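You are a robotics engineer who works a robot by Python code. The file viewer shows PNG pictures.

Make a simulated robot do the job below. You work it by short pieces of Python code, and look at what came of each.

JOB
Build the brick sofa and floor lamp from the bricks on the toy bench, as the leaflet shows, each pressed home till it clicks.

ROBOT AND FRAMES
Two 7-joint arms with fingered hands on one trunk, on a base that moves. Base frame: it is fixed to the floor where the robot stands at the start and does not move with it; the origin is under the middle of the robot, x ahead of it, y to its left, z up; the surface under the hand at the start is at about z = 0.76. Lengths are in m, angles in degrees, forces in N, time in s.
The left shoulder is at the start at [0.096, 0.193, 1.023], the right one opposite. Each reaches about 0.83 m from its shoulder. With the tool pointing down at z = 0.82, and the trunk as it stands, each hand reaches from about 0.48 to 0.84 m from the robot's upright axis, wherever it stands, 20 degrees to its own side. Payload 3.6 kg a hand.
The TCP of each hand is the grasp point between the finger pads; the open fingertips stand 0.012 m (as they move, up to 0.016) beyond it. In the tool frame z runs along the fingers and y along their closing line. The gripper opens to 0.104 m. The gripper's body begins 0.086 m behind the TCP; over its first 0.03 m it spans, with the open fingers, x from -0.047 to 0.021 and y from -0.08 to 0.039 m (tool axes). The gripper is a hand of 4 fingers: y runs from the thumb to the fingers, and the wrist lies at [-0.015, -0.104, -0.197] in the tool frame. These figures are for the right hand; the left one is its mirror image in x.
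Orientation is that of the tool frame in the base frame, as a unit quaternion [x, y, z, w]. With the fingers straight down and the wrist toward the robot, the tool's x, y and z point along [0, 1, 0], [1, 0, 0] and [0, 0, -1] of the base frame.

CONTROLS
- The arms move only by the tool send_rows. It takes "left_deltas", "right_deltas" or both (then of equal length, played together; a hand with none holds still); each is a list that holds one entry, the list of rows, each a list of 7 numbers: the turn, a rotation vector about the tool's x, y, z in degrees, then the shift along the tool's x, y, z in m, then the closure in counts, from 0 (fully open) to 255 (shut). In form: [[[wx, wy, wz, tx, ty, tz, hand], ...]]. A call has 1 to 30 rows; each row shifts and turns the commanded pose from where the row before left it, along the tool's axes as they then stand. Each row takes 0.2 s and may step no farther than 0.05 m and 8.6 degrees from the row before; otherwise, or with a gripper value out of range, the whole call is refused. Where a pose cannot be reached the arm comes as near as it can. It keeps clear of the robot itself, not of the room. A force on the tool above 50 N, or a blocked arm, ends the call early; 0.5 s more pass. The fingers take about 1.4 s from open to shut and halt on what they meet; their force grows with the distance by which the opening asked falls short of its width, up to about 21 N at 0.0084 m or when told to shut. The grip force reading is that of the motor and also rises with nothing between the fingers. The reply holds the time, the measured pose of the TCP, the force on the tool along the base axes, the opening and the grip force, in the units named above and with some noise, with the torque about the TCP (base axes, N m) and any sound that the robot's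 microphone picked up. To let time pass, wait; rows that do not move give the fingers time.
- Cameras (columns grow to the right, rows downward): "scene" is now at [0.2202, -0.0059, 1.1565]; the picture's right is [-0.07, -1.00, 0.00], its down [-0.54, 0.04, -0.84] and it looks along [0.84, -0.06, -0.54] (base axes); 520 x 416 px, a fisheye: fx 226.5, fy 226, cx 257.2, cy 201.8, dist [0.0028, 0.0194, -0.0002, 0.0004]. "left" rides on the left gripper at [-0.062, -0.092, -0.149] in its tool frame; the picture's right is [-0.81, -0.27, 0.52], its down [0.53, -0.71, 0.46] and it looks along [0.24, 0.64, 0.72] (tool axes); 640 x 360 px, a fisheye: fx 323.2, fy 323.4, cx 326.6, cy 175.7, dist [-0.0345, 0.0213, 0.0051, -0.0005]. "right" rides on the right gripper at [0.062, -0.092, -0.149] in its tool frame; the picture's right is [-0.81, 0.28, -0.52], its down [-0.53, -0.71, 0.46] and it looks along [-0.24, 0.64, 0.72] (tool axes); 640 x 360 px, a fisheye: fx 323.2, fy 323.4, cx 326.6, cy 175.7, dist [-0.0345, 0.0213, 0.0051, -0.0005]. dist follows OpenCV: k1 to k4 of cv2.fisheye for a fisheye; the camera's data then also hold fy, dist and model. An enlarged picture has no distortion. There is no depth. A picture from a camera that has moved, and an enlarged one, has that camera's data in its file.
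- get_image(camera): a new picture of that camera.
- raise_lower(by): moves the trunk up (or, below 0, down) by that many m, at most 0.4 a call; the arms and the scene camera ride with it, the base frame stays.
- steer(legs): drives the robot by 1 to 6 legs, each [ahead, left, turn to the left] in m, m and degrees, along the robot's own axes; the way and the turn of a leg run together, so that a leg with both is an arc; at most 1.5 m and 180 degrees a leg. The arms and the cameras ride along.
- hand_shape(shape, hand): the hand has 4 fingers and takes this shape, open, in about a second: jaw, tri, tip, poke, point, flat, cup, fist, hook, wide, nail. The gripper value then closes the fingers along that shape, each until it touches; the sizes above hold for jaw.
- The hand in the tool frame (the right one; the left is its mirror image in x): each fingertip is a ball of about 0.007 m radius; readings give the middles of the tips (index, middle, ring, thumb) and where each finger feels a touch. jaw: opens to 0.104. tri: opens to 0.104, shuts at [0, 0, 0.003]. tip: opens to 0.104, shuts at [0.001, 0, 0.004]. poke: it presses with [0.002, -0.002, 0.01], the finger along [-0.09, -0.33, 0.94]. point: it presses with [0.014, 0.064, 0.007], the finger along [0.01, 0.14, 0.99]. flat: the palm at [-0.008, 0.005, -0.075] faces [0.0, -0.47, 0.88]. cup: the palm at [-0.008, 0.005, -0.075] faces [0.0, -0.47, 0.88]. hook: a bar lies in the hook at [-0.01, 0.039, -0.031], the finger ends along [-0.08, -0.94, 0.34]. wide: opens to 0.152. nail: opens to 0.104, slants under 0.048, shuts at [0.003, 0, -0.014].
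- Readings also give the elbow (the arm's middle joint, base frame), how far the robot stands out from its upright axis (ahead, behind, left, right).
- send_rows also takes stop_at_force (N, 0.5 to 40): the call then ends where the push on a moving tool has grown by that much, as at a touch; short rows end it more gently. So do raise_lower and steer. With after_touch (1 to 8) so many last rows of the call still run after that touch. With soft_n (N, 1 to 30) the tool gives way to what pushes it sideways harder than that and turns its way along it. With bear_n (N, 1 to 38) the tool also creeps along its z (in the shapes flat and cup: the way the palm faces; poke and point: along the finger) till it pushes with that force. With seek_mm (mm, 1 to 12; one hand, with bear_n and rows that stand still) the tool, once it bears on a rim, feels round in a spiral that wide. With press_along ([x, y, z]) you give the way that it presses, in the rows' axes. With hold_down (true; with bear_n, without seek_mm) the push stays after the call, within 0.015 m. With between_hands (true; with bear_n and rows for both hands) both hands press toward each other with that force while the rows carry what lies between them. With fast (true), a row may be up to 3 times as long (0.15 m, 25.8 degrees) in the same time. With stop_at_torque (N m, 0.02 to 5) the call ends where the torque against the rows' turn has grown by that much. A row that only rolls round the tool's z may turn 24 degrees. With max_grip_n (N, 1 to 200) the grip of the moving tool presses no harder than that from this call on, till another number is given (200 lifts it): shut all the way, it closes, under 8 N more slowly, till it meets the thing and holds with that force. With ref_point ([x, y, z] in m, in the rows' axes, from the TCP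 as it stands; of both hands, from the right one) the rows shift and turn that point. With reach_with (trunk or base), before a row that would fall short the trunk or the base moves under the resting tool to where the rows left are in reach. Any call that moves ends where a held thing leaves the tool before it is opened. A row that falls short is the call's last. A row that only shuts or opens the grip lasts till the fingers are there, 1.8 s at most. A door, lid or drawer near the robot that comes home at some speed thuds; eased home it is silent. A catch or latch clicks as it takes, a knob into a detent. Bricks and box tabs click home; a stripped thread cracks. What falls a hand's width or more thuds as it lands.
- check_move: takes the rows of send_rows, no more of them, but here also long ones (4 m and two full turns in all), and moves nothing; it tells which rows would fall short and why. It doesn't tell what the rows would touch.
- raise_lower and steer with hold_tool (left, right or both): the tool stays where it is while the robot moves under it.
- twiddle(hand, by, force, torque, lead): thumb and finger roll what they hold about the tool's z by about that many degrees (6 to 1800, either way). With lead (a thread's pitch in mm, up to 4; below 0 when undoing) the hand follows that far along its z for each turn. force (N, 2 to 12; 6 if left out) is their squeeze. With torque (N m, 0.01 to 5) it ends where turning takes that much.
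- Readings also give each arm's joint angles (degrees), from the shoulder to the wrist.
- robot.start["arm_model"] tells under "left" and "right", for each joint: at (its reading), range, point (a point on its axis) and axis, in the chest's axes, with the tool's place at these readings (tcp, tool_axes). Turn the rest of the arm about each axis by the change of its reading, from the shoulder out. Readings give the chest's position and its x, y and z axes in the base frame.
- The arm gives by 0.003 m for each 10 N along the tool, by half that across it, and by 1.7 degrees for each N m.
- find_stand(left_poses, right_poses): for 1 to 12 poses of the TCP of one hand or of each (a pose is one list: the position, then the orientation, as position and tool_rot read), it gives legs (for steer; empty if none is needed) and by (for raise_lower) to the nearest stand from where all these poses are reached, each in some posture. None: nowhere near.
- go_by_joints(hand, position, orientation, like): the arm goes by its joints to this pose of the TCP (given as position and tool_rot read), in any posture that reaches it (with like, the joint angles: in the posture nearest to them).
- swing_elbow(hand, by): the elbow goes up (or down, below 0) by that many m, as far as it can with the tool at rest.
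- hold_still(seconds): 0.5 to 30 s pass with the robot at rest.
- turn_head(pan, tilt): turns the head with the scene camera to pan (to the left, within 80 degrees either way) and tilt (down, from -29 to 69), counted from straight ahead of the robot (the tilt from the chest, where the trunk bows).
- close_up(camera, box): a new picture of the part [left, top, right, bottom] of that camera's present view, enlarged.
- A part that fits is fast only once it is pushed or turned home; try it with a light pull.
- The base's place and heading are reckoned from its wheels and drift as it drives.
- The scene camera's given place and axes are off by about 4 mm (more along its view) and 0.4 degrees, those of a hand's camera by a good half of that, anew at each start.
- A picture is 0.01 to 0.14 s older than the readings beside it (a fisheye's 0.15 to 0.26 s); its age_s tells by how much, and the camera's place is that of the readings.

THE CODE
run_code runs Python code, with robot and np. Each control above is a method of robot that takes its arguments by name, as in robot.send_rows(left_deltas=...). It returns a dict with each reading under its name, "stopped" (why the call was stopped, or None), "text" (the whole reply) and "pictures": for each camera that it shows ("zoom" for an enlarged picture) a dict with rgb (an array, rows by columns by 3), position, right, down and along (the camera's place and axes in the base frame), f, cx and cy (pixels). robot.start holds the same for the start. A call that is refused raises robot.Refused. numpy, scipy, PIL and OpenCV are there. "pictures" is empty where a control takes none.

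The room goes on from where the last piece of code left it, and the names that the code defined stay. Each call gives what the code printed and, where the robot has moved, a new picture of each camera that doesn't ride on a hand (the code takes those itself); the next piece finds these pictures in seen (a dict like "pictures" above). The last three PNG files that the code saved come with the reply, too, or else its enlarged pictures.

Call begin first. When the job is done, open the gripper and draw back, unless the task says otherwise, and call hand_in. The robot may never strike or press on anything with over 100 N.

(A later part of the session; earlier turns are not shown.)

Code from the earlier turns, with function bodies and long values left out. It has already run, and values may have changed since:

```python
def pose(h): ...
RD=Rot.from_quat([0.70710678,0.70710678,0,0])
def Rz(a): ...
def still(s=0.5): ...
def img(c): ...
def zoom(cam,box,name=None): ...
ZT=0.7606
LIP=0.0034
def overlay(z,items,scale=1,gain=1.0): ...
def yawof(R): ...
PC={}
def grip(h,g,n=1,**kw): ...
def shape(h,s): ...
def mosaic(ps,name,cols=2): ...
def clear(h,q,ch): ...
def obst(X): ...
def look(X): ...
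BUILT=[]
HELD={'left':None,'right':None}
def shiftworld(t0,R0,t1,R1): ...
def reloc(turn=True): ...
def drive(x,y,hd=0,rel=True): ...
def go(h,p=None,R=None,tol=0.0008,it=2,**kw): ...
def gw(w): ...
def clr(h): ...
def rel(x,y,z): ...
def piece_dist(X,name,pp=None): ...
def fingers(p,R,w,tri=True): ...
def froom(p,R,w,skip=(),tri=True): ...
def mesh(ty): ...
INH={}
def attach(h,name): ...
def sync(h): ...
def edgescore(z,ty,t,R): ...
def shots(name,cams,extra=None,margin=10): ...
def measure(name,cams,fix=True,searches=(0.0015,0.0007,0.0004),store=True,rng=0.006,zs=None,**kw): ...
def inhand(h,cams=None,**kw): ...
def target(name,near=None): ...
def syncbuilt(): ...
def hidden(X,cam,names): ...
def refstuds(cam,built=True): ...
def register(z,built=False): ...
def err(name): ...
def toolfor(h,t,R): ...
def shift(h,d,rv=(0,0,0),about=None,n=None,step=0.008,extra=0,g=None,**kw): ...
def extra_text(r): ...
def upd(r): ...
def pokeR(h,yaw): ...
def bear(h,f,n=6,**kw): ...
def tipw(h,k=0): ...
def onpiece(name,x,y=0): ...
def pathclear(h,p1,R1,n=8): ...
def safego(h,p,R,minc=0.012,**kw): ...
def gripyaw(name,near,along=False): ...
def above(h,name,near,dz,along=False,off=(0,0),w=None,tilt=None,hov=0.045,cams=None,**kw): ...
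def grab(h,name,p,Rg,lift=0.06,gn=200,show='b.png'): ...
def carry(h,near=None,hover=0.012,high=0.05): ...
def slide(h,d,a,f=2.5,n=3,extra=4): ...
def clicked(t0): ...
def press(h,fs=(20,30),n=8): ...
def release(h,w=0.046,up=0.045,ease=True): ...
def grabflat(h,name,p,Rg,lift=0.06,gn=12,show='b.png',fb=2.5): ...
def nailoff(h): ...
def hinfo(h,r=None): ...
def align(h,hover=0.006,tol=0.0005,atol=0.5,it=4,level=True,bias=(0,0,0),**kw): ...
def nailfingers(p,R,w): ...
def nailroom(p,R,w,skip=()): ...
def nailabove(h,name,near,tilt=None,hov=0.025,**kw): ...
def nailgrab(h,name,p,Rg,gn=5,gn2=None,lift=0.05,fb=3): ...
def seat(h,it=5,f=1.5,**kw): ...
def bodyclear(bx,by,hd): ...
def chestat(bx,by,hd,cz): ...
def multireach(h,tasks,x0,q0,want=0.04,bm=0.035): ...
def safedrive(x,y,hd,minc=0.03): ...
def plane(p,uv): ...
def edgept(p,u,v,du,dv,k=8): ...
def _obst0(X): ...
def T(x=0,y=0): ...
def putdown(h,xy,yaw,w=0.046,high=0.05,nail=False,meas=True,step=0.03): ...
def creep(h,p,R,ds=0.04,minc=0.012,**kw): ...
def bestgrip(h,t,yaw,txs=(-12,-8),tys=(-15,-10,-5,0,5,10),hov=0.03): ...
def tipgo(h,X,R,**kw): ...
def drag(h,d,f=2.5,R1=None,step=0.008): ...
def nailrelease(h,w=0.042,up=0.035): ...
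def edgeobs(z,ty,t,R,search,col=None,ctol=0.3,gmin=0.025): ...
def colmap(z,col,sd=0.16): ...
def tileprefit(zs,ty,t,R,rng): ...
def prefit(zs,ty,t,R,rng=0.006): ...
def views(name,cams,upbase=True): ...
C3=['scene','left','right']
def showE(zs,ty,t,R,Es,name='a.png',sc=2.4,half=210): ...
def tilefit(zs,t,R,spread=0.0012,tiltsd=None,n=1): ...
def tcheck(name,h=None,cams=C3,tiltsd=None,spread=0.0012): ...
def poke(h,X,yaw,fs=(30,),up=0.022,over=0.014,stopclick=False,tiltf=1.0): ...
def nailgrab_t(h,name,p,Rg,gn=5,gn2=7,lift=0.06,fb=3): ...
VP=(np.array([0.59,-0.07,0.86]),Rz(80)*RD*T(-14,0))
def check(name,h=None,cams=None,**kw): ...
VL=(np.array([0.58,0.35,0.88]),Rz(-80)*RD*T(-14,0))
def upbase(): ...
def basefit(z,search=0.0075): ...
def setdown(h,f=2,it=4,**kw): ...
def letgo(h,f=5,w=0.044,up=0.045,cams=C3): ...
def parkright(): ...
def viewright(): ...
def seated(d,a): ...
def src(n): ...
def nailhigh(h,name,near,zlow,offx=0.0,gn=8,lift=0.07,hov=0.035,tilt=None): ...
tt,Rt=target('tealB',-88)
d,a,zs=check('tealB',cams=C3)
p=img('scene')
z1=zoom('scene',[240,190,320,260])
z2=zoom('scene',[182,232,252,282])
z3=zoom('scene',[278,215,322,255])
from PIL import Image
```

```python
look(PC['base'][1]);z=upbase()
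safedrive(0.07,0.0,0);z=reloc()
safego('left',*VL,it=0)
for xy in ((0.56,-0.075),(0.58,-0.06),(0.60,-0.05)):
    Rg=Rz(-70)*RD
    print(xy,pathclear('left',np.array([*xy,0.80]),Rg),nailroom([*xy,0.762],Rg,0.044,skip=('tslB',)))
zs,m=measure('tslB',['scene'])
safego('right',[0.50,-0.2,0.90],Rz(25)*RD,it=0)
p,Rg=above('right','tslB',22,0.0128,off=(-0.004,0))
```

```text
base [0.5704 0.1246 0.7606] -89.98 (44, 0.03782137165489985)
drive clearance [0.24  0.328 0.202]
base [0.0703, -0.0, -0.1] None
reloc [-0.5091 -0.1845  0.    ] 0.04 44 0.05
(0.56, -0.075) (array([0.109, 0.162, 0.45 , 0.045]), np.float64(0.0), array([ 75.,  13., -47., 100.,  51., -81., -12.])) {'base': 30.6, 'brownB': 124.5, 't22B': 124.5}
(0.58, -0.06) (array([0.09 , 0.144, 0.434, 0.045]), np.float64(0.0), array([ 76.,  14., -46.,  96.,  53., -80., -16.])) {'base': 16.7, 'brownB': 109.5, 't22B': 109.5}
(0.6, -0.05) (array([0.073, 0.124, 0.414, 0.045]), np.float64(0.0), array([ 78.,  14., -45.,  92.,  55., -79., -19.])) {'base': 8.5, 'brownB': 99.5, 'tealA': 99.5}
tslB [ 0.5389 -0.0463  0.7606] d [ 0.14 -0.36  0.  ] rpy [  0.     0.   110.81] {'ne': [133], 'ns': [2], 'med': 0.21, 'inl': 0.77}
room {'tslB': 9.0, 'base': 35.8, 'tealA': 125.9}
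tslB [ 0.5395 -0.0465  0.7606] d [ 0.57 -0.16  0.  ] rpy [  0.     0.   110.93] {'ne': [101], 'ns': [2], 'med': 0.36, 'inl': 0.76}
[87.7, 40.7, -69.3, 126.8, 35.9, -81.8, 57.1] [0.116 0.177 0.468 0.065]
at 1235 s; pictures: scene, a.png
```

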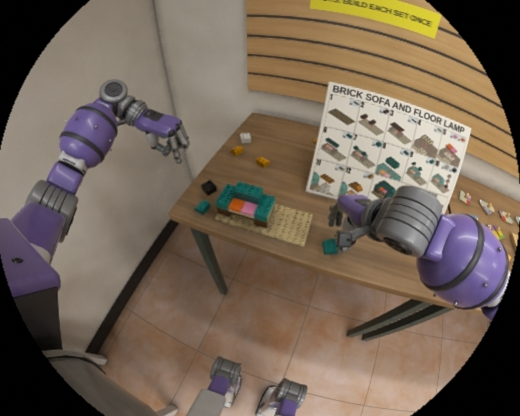

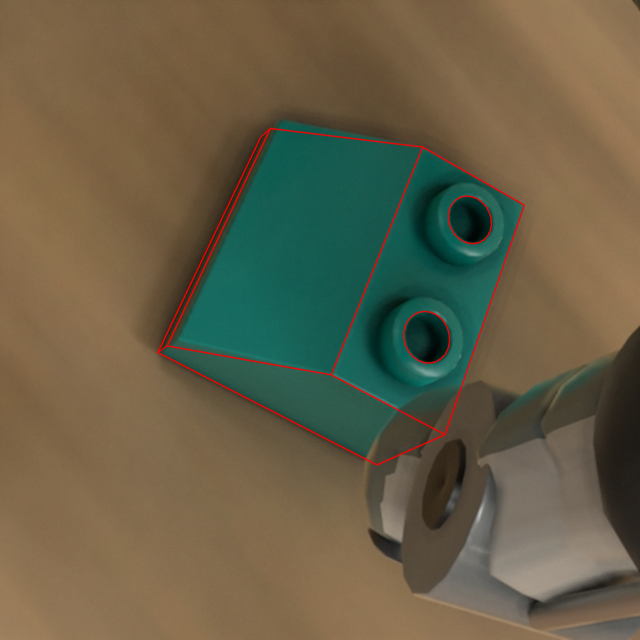

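```python
print(LIP)
zs=shots('tslB',['right']);ims=[]
for L in (0.0032,0.0048,0.0064,0.0075):
    LIP=L
    _,m=measure('tslB',['right'],zs=zs,store=False)
    ims.append(overlay(zs[0],[m],gain=1.6))
mosaic(ims[1:],'a.png',3)
```

```text
0.0034
tslB [ 0.5398 -0.0467  0.7606] d [ 0.3  -0.21  0.  ] rpy [  0.    0.  109.7] {'ne': [81], 'ns': [2], 'med': 1.37, 'inl': 0.38}
tslB [ 0.5395 -0.0466  0.7606] d [ 0.01 -0.09  0.  ] rpy [  0.     0.   110.84] {'ne': [105], 'ns': [2], 'med': 0.39, 'inl': 0.72}
tslB [ 0.5395 -0.0466  0.7606] d [-0.01 -0.1   0.  ] rpy [  0.    0.  110.9] {'ne': [107], 'ns': [2], 'med': 0.38, 'inl': 0.85}
tslB [ 0.5397 -0.047   0.7606] d [ 0.14 -0.54  0.  ] rpy [  0.    0.  111.1] {'ne': [101], 'ns': [2], 'med': 0.52, 'inl': 0.7}
at 1235 s; pictures: a.png
```

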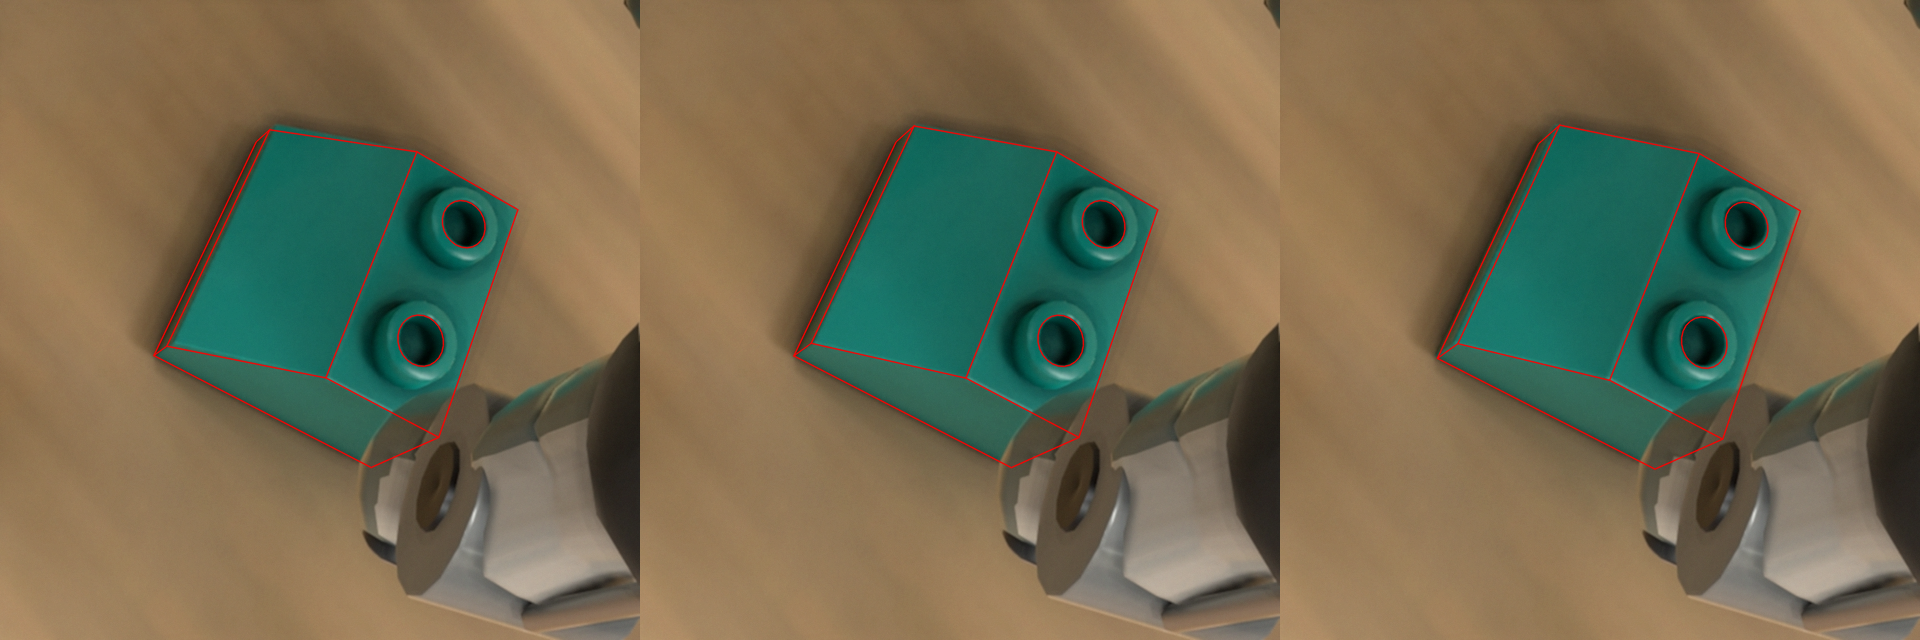

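```python
LIP=0.0064
exec(src('piece_dist').replace("(L[:,0]+L[:,2]-H)/np.sqrt(2)","(L[:,0]*0.625+(L[:,2]-H)*0.781)"))
zs=grab('right','tslB',p,Rg,lift=0.04,gn=12)
pp,RR=toolfor('right',np.array([0.56,-0.08,ZT+0.02]),Rz(200));print(pathclear('right',pp,RR))
```

```text
at [-0.3  1.2 -1.8] [0.3, 0.0, -0.2]
w 0.0269 12.1 [-0.14, 0.18, 0.28] [[0.0085, 0.0146, 0.0033], [-0.0095, 0.015, 0.0028], None, [0.0002, -0.0169, 0.0034]]
NO STUDS
tslB [ 0.5351 -0.0488  0.8085] d [-4.06  0.27  2.5 ] rpy [  2.79  -1.84 111.37] {'ne': [77], 'ns': [0], 'med': 0.31, 'inl': 0.73}
 in hand [ 4.47 -5.23  8.37] [ 2.89 -2.18 90.18]
(array([0.109, 0.128, 0.408, 0.035]), np.float64(0.0), array([ 93.,  38., -68.,  88., 103., -74., -70.]))
at 1244 s; pictures: scene, b.png
```

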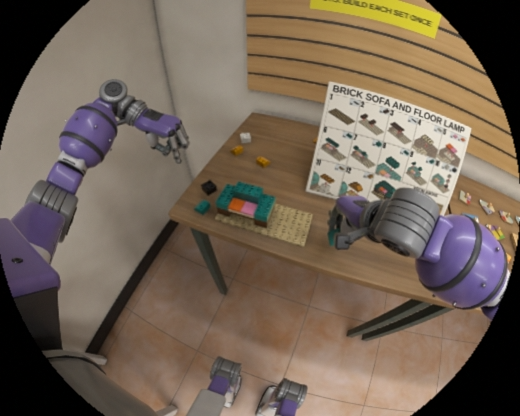

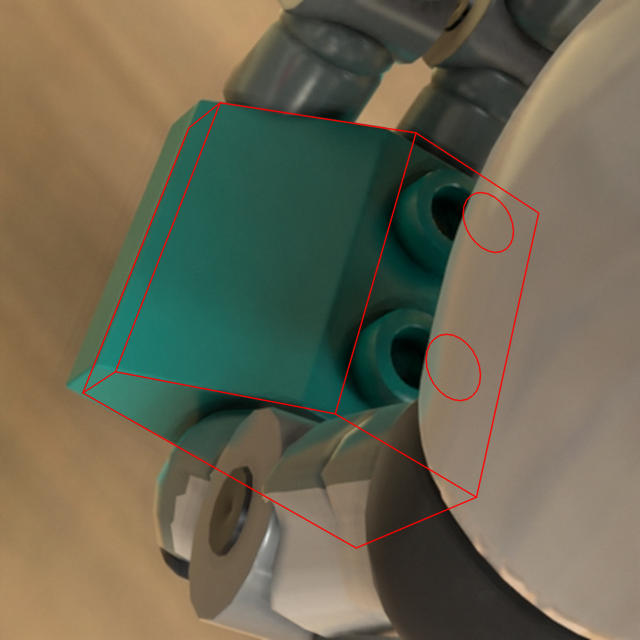

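```python
def turndown(h,name,t0,R0,p0,Rg0,xy,yaw,w=0.046,high=0.04):
    # piece pose (t0,R0) when tool was at (p0,Rg0): put it down at xy with that yaw
    INH[h]=(Rg0.inv().apply(t0-p0),Rg0.inv()*R0);HELD[h]=name
    t=np.array([xy[0],xy[1],ZT]);p,R=toolfor(h,t,Rz(yaw))
    pc=pose(h)[0];safego(h,[p[0],p[1],max(pc[2],p[2]+high)],R,step=0.03,it=0);safego(h,p+[0,0,0.012],R,step=0.012,it=0)
    go(h,p+[0,0,0.005],R,step=0.006,it=0);bear(h,2,n=10);sync(h);print('down at',((pose(h)[0]-p)*1000).round(1))
    grip(h,255,2,max_grip_n=3);grip(h,gw(w),1);HELD[h]=None;PC[name][1][2]=ZT;PC[name][2]=Rz(yawof(PC[name][2]))
    shift(h,[0,0,0.012],step=0.006);shift(h,[0,0,0.033],step=0.016);still()
    zs,m=measure(name,[h]);mosaic([overlay(z,[m],gain=1.4) for z in zs],'c.png')
turndown('right','tslB',np.array([0.5395,-0.0466,ZT]),Rz(110.9),p+[0,0.001,-0.0018],Rg,(0.56,-0.08),203)
```

```text
bear 2 moved [ 0.8  0.9 -5.2] F [0.4, -0.6, 2.0] T [0.05, 0.01, -0.01] None
down at [ 0.5 -0.5  0.7]
tslB [ 0.5601 -0.082   0.7606] d [-0.46 -1.49  0.  ] rpy [   0.      0.   -157.35] {'ne': [68], 'ns': [2], 'med': 0.57, 'inl': 0.64}
at 1257 s; pictures: scene, c.png
```

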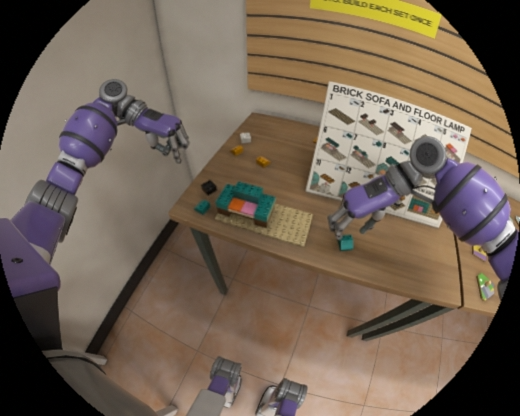

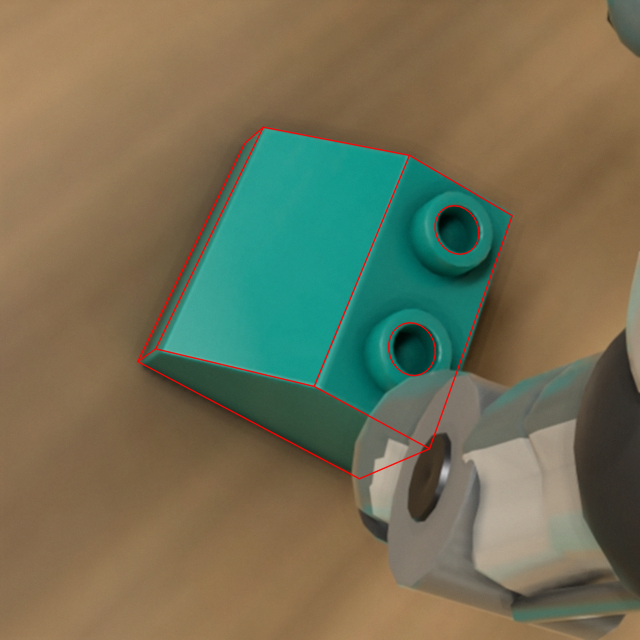

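```python
safego('right',*VP,it=0)
safego('left',[0.55,0.30,0.88],Rz(-10)*RD,it=0)
zs,m=measure('tslA',['left']);zs2,m2=measure('black',['left'])
shape('left','nail');grip('left',gw(0.044),max_grip_n=200);still()
ty,t,R=PC['tslA'];Rg=Rz(gripyaw('tslA',-10))*RD;o=nailoff('left');o[0]=0
for zl in (0.006,0.008):
  for w in (0.040,0.044):
    p=t+R.apply([-0.003,0,0])+[0,0,0.0075+zl]-Rg.apply(o);print(zl,w,nailroom(p,Rg,w),pathclear('left',p,Rg))
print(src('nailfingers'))
mosaic([overlay(zs[0],[m],gain=1.4),overlay(zs2[0],[m2],gain=2)],'a.png')
```

```text
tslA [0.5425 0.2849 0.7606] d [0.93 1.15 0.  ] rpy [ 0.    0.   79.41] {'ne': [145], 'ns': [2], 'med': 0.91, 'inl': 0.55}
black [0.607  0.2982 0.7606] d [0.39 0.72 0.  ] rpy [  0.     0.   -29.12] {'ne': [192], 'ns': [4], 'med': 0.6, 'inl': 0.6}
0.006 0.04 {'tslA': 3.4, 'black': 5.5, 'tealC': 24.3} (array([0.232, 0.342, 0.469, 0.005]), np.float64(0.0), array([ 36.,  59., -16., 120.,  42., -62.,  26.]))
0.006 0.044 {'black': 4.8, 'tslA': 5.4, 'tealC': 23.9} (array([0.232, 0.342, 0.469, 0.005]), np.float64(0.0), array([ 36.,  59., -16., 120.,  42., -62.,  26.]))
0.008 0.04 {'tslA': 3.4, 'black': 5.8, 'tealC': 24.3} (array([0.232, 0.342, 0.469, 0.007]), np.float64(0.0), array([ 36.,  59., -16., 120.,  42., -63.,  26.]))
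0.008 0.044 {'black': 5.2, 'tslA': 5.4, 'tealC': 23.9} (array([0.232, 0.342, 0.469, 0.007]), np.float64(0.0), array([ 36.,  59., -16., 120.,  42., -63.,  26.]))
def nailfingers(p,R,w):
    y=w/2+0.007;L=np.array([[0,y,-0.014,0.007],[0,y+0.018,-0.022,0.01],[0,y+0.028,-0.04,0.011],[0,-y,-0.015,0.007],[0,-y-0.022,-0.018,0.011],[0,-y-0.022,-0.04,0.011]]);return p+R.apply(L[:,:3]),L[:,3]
at 1266 s; pictures: scene, a.png
```

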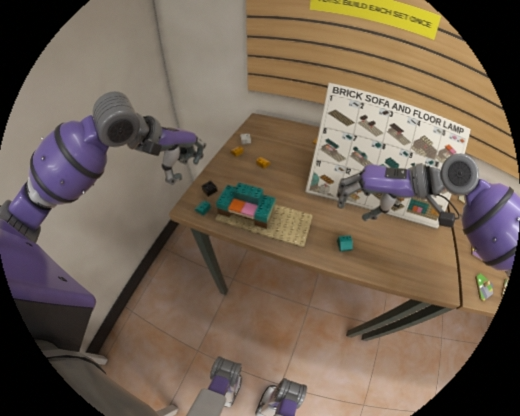

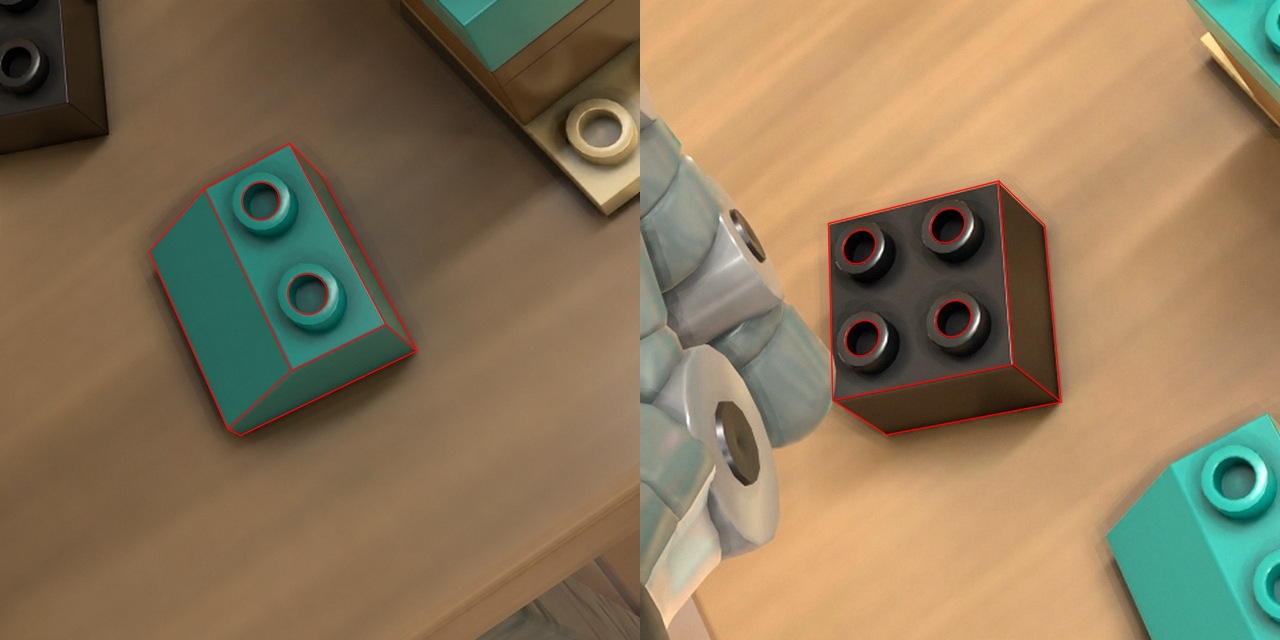

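```python
nailhigh('left','tslA',-10,zlow=0.007,offx=-0.003,lift=0.09)
```

```text
room {'black': 5.0, 'tslA': 5.4, 'tealC': 23.9}
tslA [0.5412 0.2856 0.7606] d [-1.25  0.7   0.  ] rpy [ 0.    0.   79.53] {'ne': [37], 'ns': [2], 'med': 0.15, 'inl': 0.85}
at [ 0.3 -0.1  0.8] [-0.27, -0.13, 0.15]
 w 0.0256 gf 8.0 F [-0.04, -0.3, 0.37] tips [[-0.002, 0.0199, -0.0127], [0.0082, -0.0029, -0.0581], [0.0253, -0.0042, -0.0661], [-0.002, -0.021, -0.0156]] touch [[-0.0013, 0.0152, -0.0119], None, None, [-0.0006, -0.0181, -0.0122]]
tslA [0.5405 0.285  0.7606] d [-0.74 -0.61  0.  ] rpy [ 0.    0.   79.27] {'ne': [52], 'ns': [2], 'med': 0.19, 'inl': 0.8}
 w 0.0255 gf 8.2 F [-0.18, -0.47, -0.03] tips [[-0.002, 0.0199, -0.0127], [0.0077, -0.0023, -0.0592], [0.0253, -0.0042, -0.0661], [-0.0024, -0.0213, -0.0142]] touch [[-0.0006, 0.0147, -0.0113], None, None, [-0.0005, -0.0179, -0.0119]]
tslA [0.5422 0.2857 0.8446] d [ 2.62  0.39 -3.06] rpy [-2.13  1.14 77.49] {'ne': [62], 'ns': [2], 'med': 0.23, 'inl': 0.88}
 in hand [ 2.34 -1.56  1.19] [ 0.25 -0.06 90.14]
at 1281 s; pictures: scene, b.png
```

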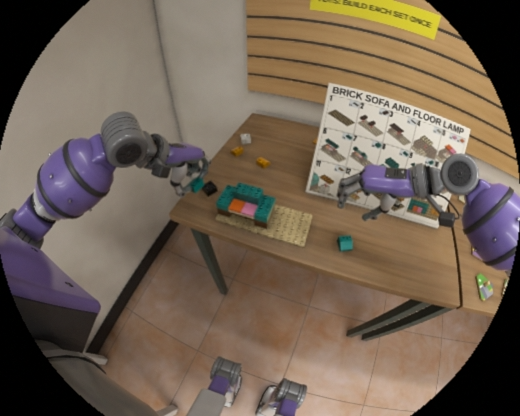

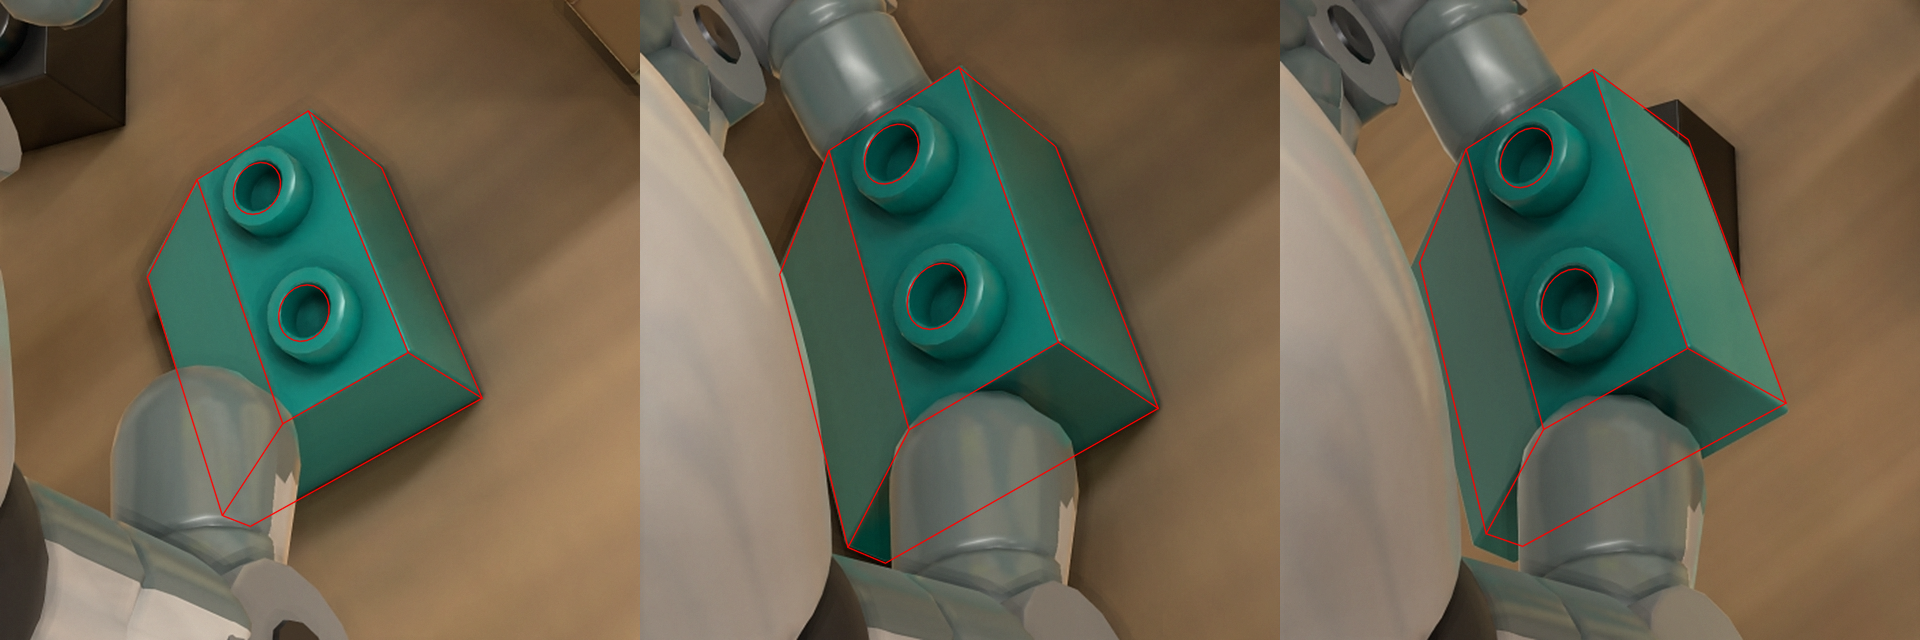

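```python
carry('left',near=90,hover=0.028,high=0.02)
d,a=align('left',hover=0.026,bias=(0,0.0018,0),it=3,cams=C3,tol=0.0007)
```

```text
[61.9, 46.7, -28.0, 122.9, 34.8, -89.3, 41.6] [0.178 0.27  0.429 0.088]
tslA off target mm [-1.91 -0.81 29.81] deg [ 0.31 -0.02 -0.87] {'ne': [63, 91, 79], 'ns': [2, 2, 1], 'med': 0.59, 'inl': 0.68}
tslA off target mm [ 0.33  2.3  25.75] deg [ 0.71  0.01 -0.54] {'ne': [63, 78, 74], 'ns': [2, 2, 0], 'med': 0.57, 'inl': 0.68}
tslA off target mm [ 0.1   1.97 25.85] deg [-0.07  0.17  0.01] {'ne': [57, 79, 83], 'ns': [2, 2, 0], 'med': 0.48, 'inl': 0.63}
at 1286 s; pictures: scene, a.png
```

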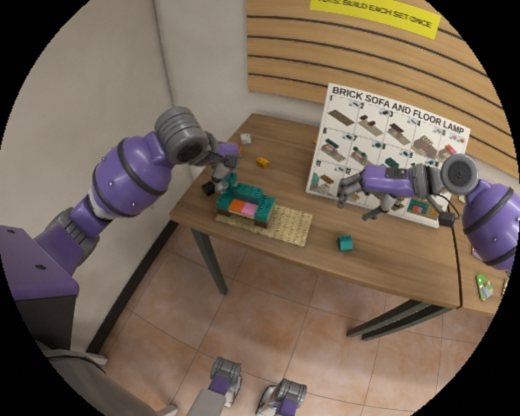

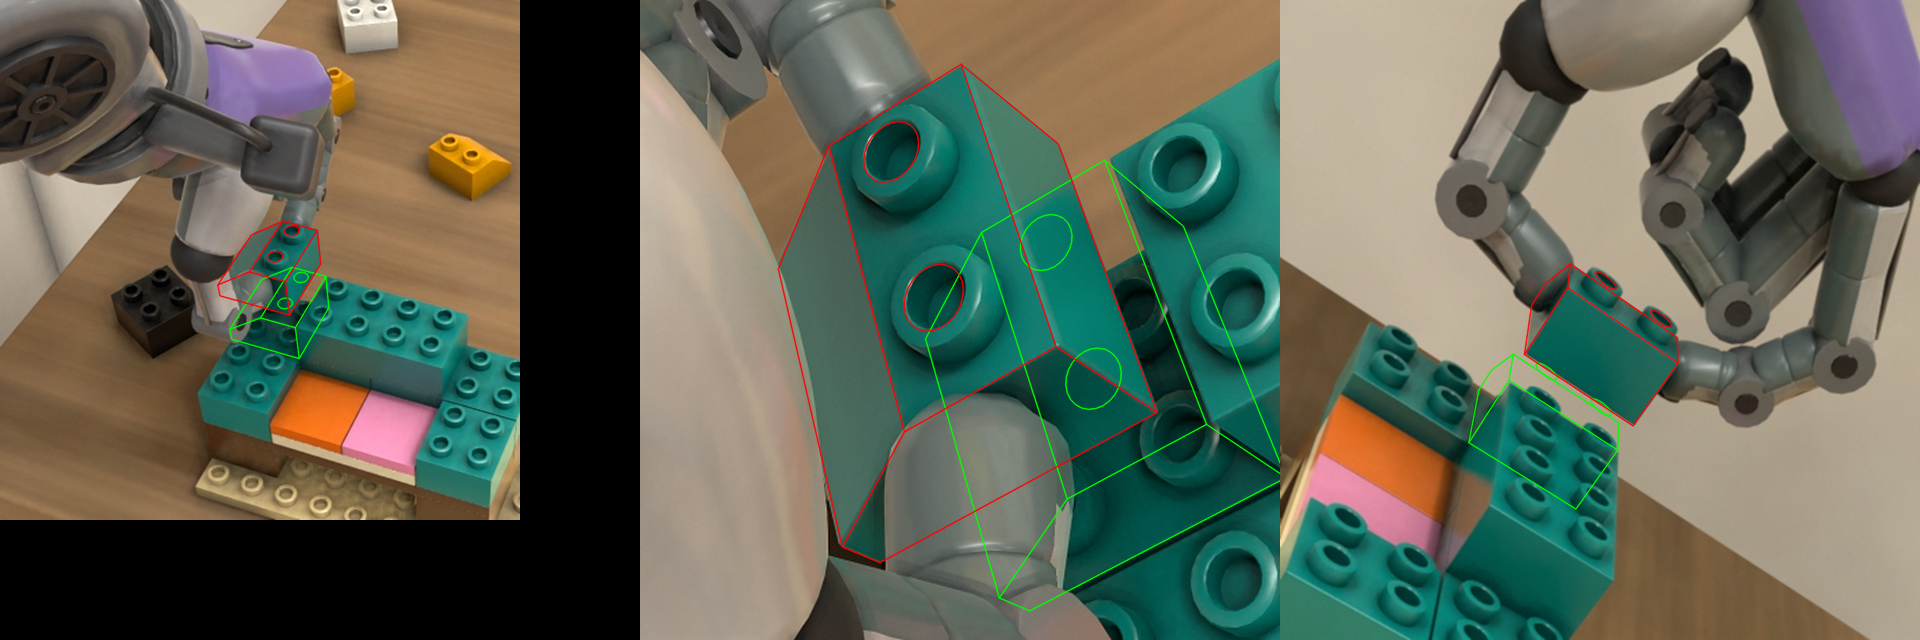

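```python
ok=setdown('left',f=2,cams=C3)
```

```text
tslA off target mm [-1.03 -0.09  7.8 ] deg [-0.18  0.   -0.12] {'ne': [66, 56, 54], 'ns': [2, 2, 2], 'med': 0.48, 'inl': 0.65}
bear 2 moved [-0.1  1.4 -3.4] F [-0.4, -0.1, 0.8] T [0.01, -0.02, 0.01] None
tslA off target mm [-0.3   0.51  3.46] deg [ 0.31 -0.48  0.23] {'ne': [72, 62, 56], 'ns': [2, 2, 0], 'med': 0.44, 'inl': 0.77}
slide moved [ 0.5 -1.7 -1.2] F [-0.2, 0.7, 2.0] None
 base moved [-0.54 -0.12  0.  ] 0.21 (44, 0.04043411927990803)
tslA off target mm [ 0.   -0.33  3.33] deg [ 0.7   0.21 -0.06] {'ne': [73, 59, 46], 'ns': [2, 2, 0], 'med': 0.65, 'inl': 0.69}
seated True
at 1292 s; pictures: scene, a.png
```

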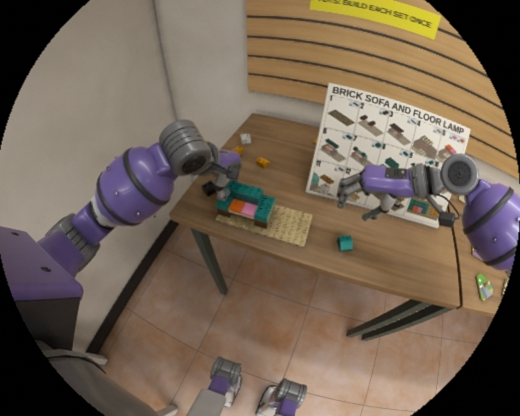

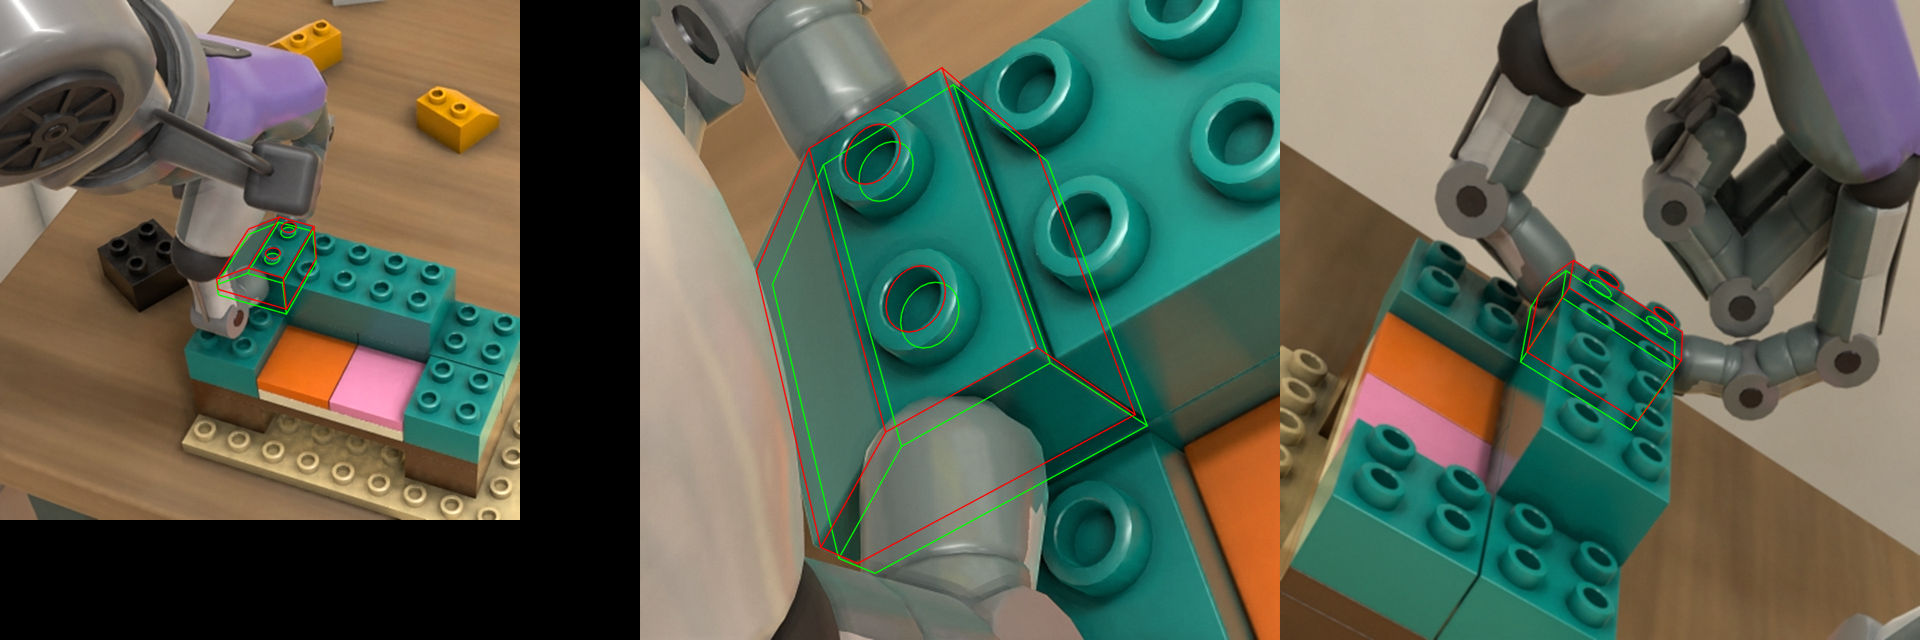

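```python
letgo('left',f=3,w=0.042)
shape('left','poke');still(1)
c=poke('left',onpiece('tslA',-0.0015,0),-45,fs=(10,20),stopclick=True)
print('click',c)
d,a,zs=check('tslA',cams=C3)
if c and abs(d[2])<0.0007: BUILT.append('tslA');syncbuilt()
```

```text
bear 3 moved [ 0.   0.  -0.3] F [0.5, -0.6, 3.6] T [0.0, 0.05, 0.0] None
tslA off target mm [0.16 0.36 3.07] deg [ 1.49  0.08 -0.  ] {'ne': [91, 76, 52], 'ns': [2, 2, 1], 'med': 0.39, 'inl': 0.72}
bear 3 moved [-0.1 -0.1 -6.4] F [0.2, -0.7, 3.5] T [-0.02, 0.01, -0.02] None
  tip vs point [ 0.2 -0.7  8.6]
bear 10 moved [ 0.   0.4 -2.7] F [0.8, -0.9, 9.3] T [-0.06, -0.02, 0.0] None
  tip vs point [ 0.2 -0.3  5.9]
  >> 1313.4 ['heard: click']
bear 20 moved [ 0.3 -0.5 -1.7] F [-3.1, 0.2, 20.1] T [-0.12, -0.05, -0.02] None
  tip vs point [-0.4 -0.8  4.1]
  after [0.15, 0.13, -0.38] [-0.5 -2.  21.2]
click True
tslA off target mm [-0.12  0.06  0.  ] deg [0.24 0.07 0.22] {'ne': [86, 100, 52], 'ns': [2, 1, 2], 'med': 0.63, 'inl': 0.69}
at 1315 s; pictures: scene, b.png, a.png
```

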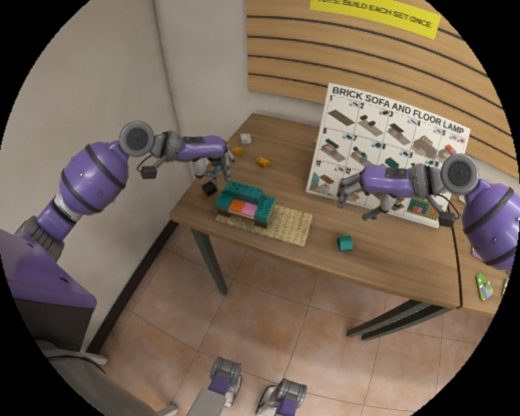

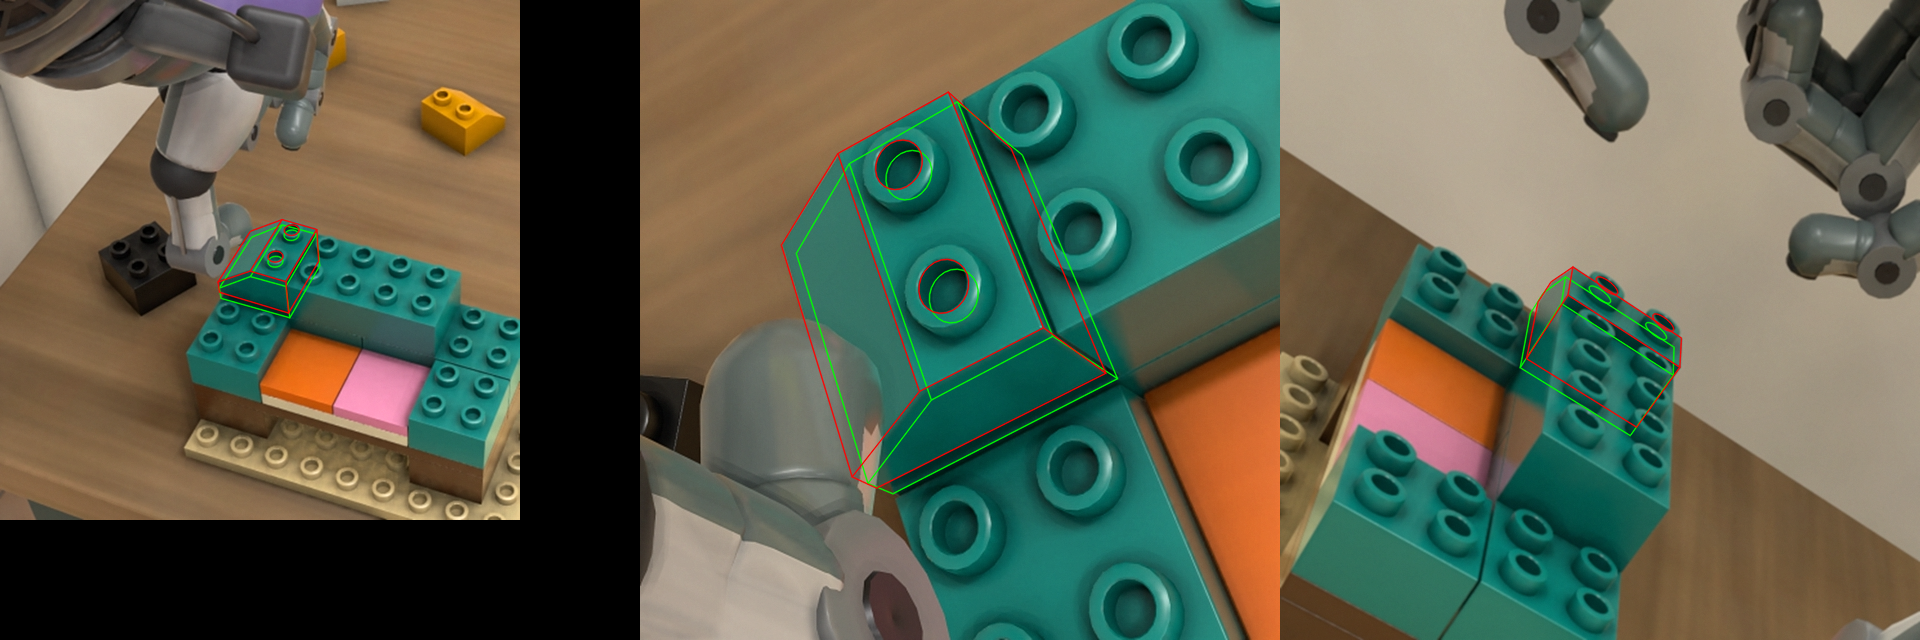

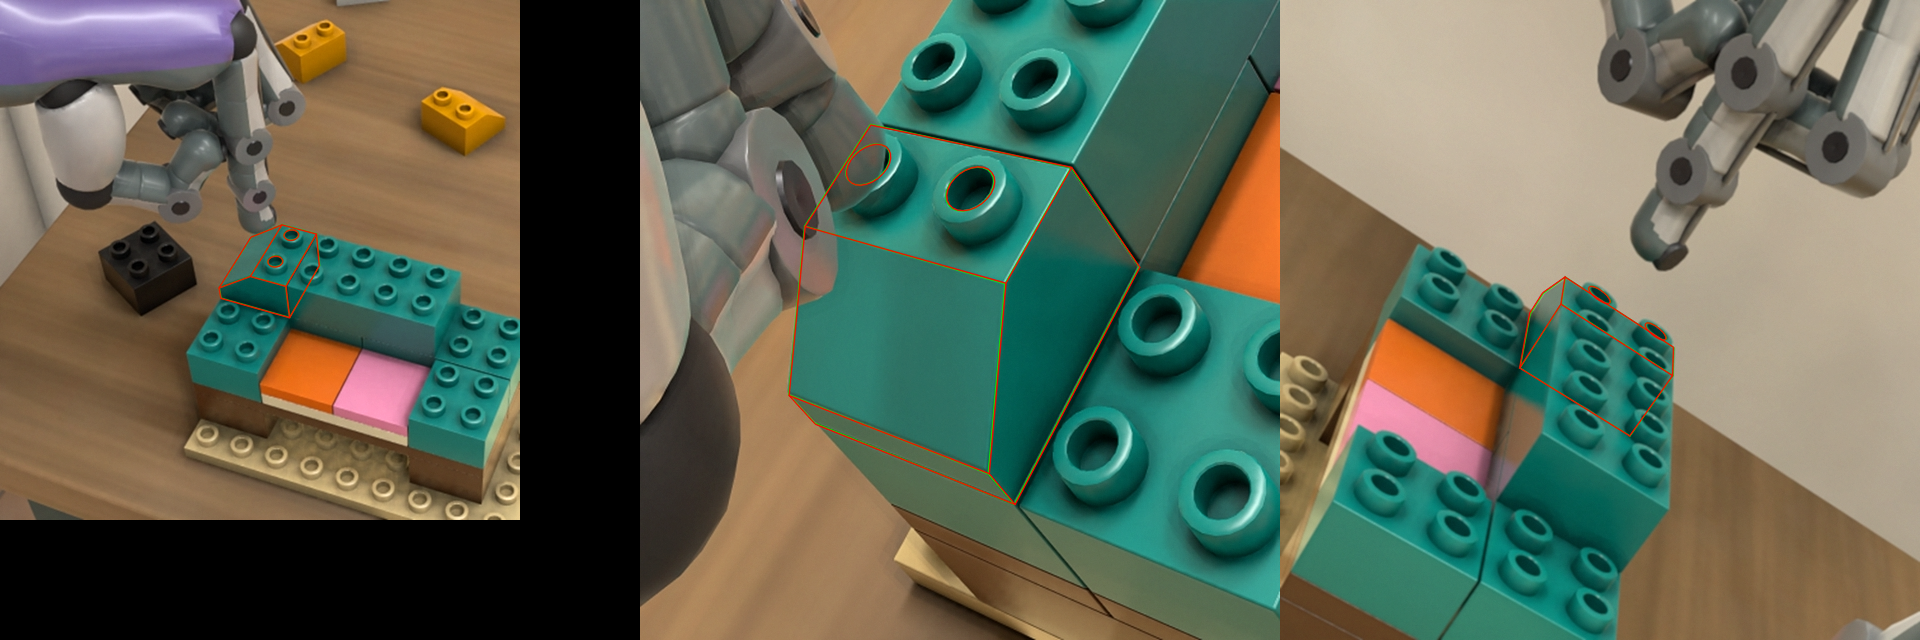

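```python
p,R=pose('left');safego('left',[p[0],p[1]-0.03,0.90],Rz(-55)*RD,it=0)
parkright()
safego('left',[0.56,-0.05,0.89],Rz(-67)*RD,it=0)
zs,m=measure('tslB',['left'])
nailhigh('left','tslB',-67,zlow=0.007,offx=-0.003,lift=0.11)
```

```text
tslB [ 0.5605 -0.079   0.7606] d [0.41 2.99 0.  ] rpy [   0.      0.   -155.84] {'ne': [168], 'ns': [2], 'med': 0.51, 'inl': 0.73}
room {'tslB': 5.6, 'base': 34.4, 'brownB': 128.9}
tslB [ 0.5604 -0.0819  0.7606] d [-0.09 -2.83  0.  ] rpy [   0.      0.   -156.11] {'ne': [40], 'ns': [2], 'med': 0.71, 'inl': 0.64}
at [-1.6 -0.5  0. ] [-0.07, -0.03, -0.17]
 w 0.0264 gf 7.7 F [0.13, 0.12, 0.94] tips [[-0.0017, 0.02, -0.0136], [0.0076, -0.0036, -0.0577], [0.025, -0.0052, -0.0644], [-0.0021, -0.0212, -0.0146]] touch [[0.0002, 0.0149, -0.0109], None, None, [-0.0008, -0.0162, -0.0123]]
tslB [ 0.5592 -0.0798  0.7606] d [-1.16  2.09  0.  ] rpy [   0.     0.  -155.6] {'ne': [100], 'ns': [2], 'med': 0.34, 'inl': 0.77}
 w 0.0262 gf 7.8 F [-0.12, -0.21, 0.02] tips [[-0.002, 0.0205, -0.0137], [0.0077, -0.0024, -0.059], [0.0245, -0.0036, -0.0669], [-0.0021, -0.0212, -0.0146]] touch [[-0.0002, 0.0152, -0.0105], None, None, [0.0006, -0.0162, -0.0117]]
tslB [ 0.5612 -0.0809  0.8671] d [ 1.37 -3.44 -3.85] rpy [   0.47   -1.17 -156.99] {'ne': [48], 'ns': [2], 'med': 0.11, 'inl': 0.88}
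 in hand [-1.39 -2.48 -0.39] [  0.31  -0.19 -89.25]
at 1342 s; pictures: scene, b.png
```

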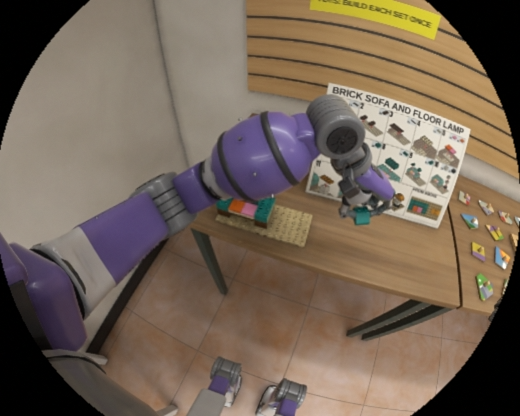

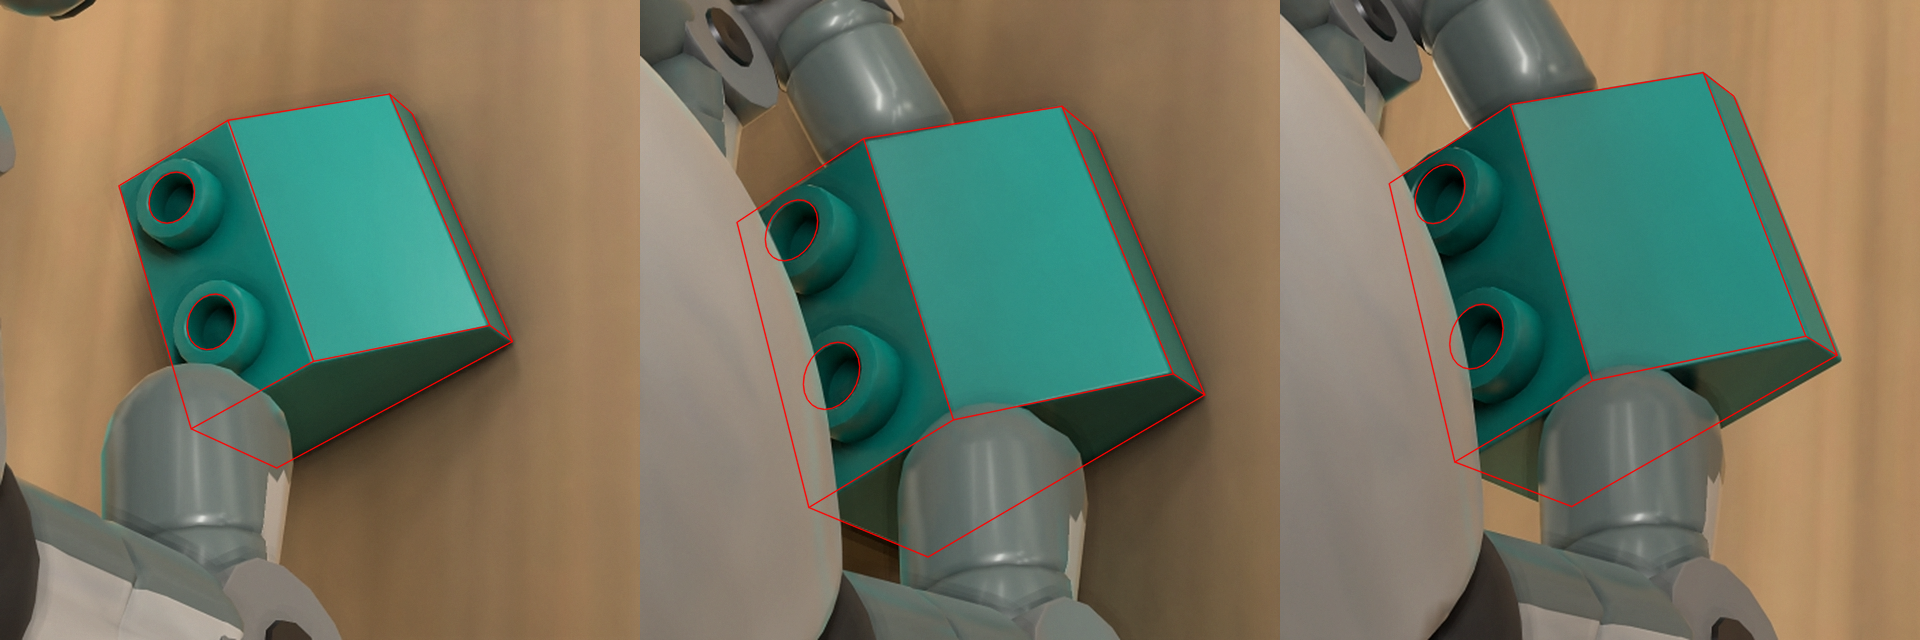

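```python
carry('left',near=-90,hover=0.028,high=0.03)
viewright()
d,a=align('left',hover=0.026,bias=(0,-0.0018,0),it=3,cams=C3,tol=0.0007)
```

```text
[71.5, 35.2, -42.3, 121.6, 27.3, -97.2, 50.4] [0.107 0.195 0.425 0.085]
tslB off target mm [ 0.5   0.3  27.76] deg [-0.62  0.58 -1.07] {'ne': [43, 80, 95], 'ns': [0, 2, 1], 'med': 0.5, 'inl': 0.72}
tslB off target mm [-0.33 -1.16 26.31] deg [-0.05  0.09  0.18] {'ne': [42, 79, 98], 'ns': [0, 2, 1], 'med': 0.4, 'inl': 0.75}
tslB off target mm [-0.08 -0.65 26.07] deg [ 0.57  1.79 -1.01] {'ne': [39, 80, 105], 'ns': [0, 2, 1], 'med': 0.56, 'inl': 0.79}
tslB off target mm [-0.65 -1.19 26.17] deg [-0.05  0.88 -0.57] {'ne': [50, 84, 101], 'ns': [0, 2, 1], 'med': 0.52, 'inl': 0.72}
at 1353 s; pictures: scene, a.png
```

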